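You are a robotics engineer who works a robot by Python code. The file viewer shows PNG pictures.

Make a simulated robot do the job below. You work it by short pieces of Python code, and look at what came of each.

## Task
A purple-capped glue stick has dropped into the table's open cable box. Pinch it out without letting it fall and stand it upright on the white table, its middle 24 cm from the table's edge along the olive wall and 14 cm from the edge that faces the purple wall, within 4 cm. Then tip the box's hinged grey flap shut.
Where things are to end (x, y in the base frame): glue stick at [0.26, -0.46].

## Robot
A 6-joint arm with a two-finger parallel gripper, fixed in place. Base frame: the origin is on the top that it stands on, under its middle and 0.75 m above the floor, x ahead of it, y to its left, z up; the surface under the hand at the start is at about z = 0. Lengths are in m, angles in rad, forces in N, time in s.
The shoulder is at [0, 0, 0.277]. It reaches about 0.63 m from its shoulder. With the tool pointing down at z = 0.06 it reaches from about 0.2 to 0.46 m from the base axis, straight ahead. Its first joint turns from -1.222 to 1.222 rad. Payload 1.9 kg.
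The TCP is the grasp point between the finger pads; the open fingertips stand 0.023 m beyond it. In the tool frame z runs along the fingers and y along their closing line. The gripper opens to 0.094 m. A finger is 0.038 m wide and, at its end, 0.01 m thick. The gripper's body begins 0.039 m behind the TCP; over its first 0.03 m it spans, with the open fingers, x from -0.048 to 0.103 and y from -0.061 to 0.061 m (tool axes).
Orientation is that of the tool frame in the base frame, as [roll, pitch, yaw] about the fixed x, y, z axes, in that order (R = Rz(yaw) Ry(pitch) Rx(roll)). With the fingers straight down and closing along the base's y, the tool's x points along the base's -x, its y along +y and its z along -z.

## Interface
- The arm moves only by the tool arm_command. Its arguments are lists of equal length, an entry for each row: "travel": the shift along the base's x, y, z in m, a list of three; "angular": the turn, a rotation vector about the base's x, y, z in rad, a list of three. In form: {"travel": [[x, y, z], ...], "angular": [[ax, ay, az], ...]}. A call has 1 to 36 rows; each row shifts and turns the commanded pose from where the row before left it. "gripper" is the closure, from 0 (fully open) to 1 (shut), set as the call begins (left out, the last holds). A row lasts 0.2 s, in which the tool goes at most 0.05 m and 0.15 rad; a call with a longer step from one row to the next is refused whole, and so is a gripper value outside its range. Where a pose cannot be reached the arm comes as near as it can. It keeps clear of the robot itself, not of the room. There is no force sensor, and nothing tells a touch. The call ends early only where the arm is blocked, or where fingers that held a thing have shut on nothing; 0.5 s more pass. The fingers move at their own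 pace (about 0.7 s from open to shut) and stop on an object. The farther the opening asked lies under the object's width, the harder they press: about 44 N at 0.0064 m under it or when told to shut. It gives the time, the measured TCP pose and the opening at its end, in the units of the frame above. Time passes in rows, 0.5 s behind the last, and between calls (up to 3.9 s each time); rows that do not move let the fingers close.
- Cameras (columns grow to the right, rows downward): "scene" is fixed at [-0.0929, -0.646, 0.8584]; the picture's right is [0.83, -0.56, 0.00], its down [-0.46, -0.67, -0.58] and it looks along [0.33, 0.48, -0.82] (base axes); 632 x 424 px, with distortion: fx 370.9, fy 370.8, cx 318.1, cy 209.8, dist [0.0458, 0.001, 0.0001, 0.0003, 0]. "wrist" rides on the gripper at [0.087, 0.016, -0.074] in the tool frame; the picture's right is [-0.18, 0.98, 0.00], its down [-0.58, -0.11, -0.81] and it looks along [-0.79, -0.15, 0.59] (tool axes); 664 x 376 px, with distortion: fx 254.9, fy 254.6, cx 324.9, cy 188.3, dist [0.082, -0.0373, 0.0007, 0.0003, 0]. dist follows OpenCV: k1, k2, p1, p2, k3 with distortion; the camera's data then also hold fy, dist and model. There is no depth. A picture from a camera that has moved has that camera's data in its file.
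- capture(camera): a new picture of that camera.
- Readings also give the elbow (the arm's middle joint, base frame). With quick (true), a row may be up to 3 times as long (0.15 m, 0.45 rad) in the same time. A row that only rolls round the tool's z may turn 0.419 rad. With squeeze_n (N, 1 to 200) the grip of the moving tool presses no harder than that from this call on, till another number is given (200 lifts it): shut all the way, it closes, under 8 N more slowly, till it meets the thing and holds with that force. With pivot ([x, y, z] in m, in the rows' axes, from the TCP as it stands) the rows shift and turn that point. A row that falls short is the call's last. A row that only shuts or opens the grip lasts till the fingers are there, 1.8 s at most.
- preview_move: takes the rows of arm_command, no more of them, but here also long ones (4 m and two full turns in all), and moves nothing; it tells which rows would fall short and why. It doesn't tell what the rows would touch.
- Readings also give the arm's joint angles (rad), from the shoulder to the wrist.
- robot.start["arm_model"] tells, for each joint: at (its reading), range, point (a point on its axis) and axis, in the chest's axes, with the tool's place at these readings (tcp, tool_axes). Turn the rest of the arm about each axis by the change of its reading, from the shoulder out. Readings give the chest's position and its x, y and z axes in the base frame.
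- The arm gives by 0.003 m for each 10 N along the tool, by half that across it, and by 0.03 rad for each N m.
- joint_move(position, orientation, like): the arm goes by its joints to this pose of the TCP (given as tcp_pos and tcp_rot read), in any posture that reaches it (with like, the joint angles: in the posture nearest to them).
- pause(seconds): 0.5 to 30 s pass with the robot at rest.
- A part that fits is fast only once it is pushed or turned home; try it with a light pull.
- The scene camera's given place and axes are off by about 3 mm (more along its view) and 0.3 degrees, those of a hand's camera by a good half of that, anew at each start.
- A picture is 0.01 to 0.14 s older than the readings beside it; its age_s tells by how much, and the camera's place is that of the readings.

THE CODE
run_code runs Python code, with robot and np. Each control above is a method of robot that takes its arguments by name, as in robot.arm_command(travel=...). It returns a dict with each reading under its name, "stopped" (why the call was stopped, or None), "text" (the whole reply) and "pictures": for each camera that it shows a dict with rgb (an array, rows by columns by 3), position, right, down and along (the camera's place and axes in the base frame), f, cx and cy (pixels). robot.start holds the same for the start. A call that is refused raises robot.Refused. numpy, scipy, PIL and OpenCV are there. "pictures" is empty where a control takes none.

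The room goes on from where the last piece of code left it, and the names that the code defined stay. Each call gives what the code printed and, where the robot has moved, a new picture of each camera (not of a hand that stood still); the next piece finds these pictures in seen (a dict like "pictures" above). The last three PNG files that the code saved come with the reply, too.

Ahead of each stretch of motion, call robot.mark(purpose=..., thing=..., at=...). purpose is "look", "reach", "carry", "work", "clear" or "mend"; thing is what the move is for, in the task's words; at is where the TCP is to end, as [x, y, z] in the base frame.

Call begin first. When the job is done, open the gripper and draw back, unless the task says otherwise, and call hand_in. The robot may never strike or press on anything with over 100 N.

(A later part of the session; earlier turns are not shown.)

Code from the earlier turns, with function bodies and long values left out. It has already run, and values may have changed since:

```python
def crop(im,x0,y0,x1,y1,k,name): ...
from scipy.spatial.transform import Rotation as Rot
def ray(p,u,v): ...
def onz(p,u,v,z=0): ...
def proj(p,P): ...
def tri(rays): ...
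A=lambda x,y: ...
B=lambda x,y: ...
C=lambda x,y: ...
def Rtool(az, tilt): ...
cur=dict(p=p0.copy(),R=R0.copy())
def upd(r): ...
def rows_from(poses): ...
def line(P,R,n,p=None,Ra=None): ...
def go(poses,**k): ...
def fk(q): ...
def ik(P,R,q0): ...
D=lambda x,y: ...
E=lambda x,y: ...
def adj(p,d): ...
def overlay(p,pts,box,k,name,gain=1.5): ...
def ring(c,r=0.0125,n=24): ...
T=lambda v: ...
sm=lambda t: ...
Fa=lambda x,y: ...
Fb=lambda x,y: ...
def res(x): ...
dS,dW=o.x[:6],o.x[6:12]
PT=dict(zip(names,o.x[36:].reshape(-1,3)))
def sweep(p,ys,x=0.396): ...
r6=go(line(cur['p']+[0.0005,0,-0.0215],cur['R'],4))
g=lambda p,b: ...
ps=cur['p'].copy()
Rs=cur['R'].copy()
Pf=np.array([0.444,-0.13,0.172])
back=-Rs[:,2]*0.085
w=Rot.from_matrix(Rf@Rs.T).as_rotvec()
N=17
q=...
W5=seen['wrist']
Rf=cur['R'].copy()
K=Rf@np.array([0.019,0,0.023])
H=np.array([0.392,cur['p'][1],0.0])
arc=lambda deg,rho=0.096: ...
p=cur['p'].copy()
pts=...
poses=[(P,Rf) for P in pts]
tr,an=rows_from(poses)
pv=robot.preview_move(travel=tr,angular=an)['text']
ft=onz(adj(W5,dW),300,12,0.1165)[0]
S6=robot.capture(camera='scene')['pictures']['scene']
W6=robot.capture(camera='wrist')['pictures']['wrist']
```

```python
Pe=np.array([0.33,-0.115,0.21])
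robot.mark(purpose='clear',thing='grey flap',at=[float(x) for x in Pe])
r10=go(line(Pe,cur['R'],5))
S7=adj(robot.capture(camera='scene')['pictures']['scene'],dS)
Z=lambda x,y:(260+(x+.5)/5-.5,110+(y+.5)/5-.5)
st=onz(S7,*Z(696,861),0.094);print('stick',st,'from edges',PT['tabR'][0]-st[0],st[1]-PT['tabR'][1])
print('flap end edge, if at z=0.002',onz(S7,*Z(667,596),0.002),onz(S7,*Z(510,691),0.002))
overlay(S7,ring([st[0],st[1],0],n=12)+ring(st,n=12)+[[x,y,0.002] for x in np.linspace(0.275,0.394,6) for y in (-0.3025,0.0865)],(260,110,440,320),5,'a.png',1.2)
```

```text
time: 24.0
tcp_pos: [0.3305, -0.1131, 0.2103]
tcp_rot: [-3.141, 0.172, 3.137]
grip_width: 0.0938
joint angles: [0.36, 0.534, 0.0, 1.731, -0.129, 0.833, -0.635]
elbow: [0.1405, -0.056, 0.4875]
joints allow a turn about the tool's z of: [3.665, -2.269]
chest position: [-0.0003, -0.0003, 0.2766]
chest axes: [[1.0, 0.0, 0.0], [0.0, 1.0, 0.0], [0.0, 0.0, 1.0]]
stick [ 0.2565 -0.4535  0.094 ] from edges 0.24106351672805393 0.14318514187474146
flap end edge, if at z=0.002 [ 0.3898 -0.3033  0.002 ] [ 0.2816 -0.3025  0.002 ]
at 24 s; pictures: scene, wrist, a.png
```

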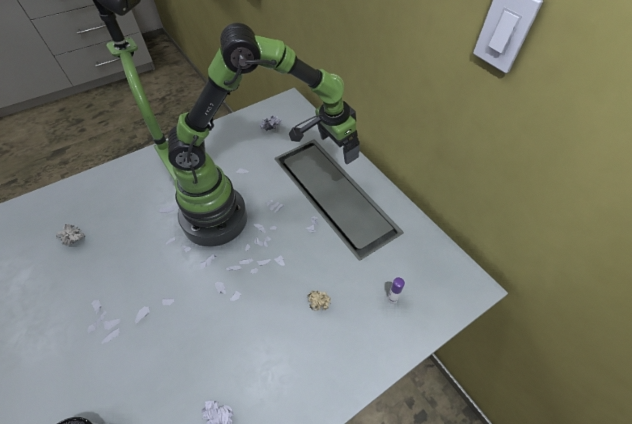

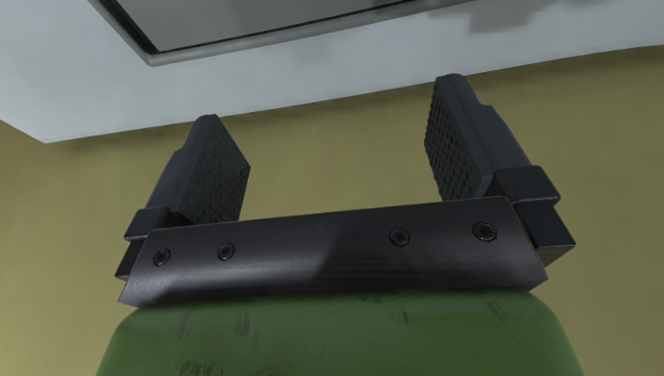

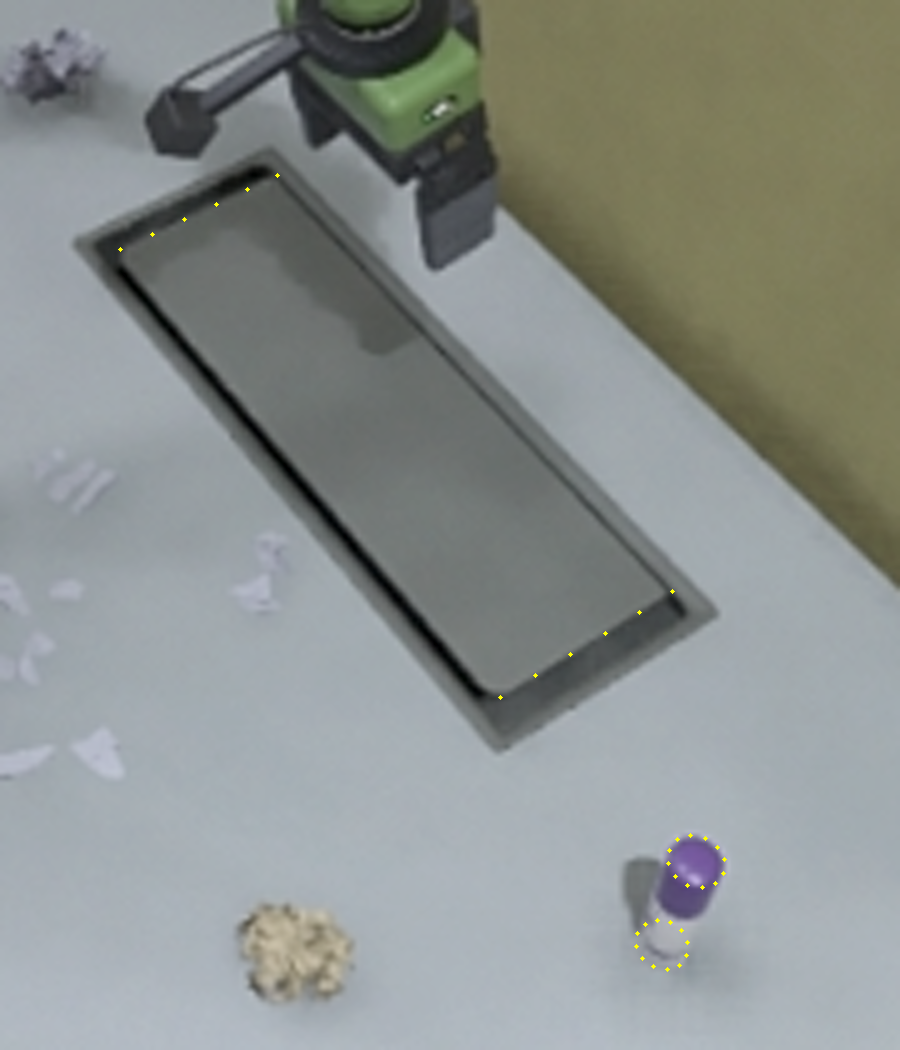

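Request:
hand_in()

```text
Handed in.
```

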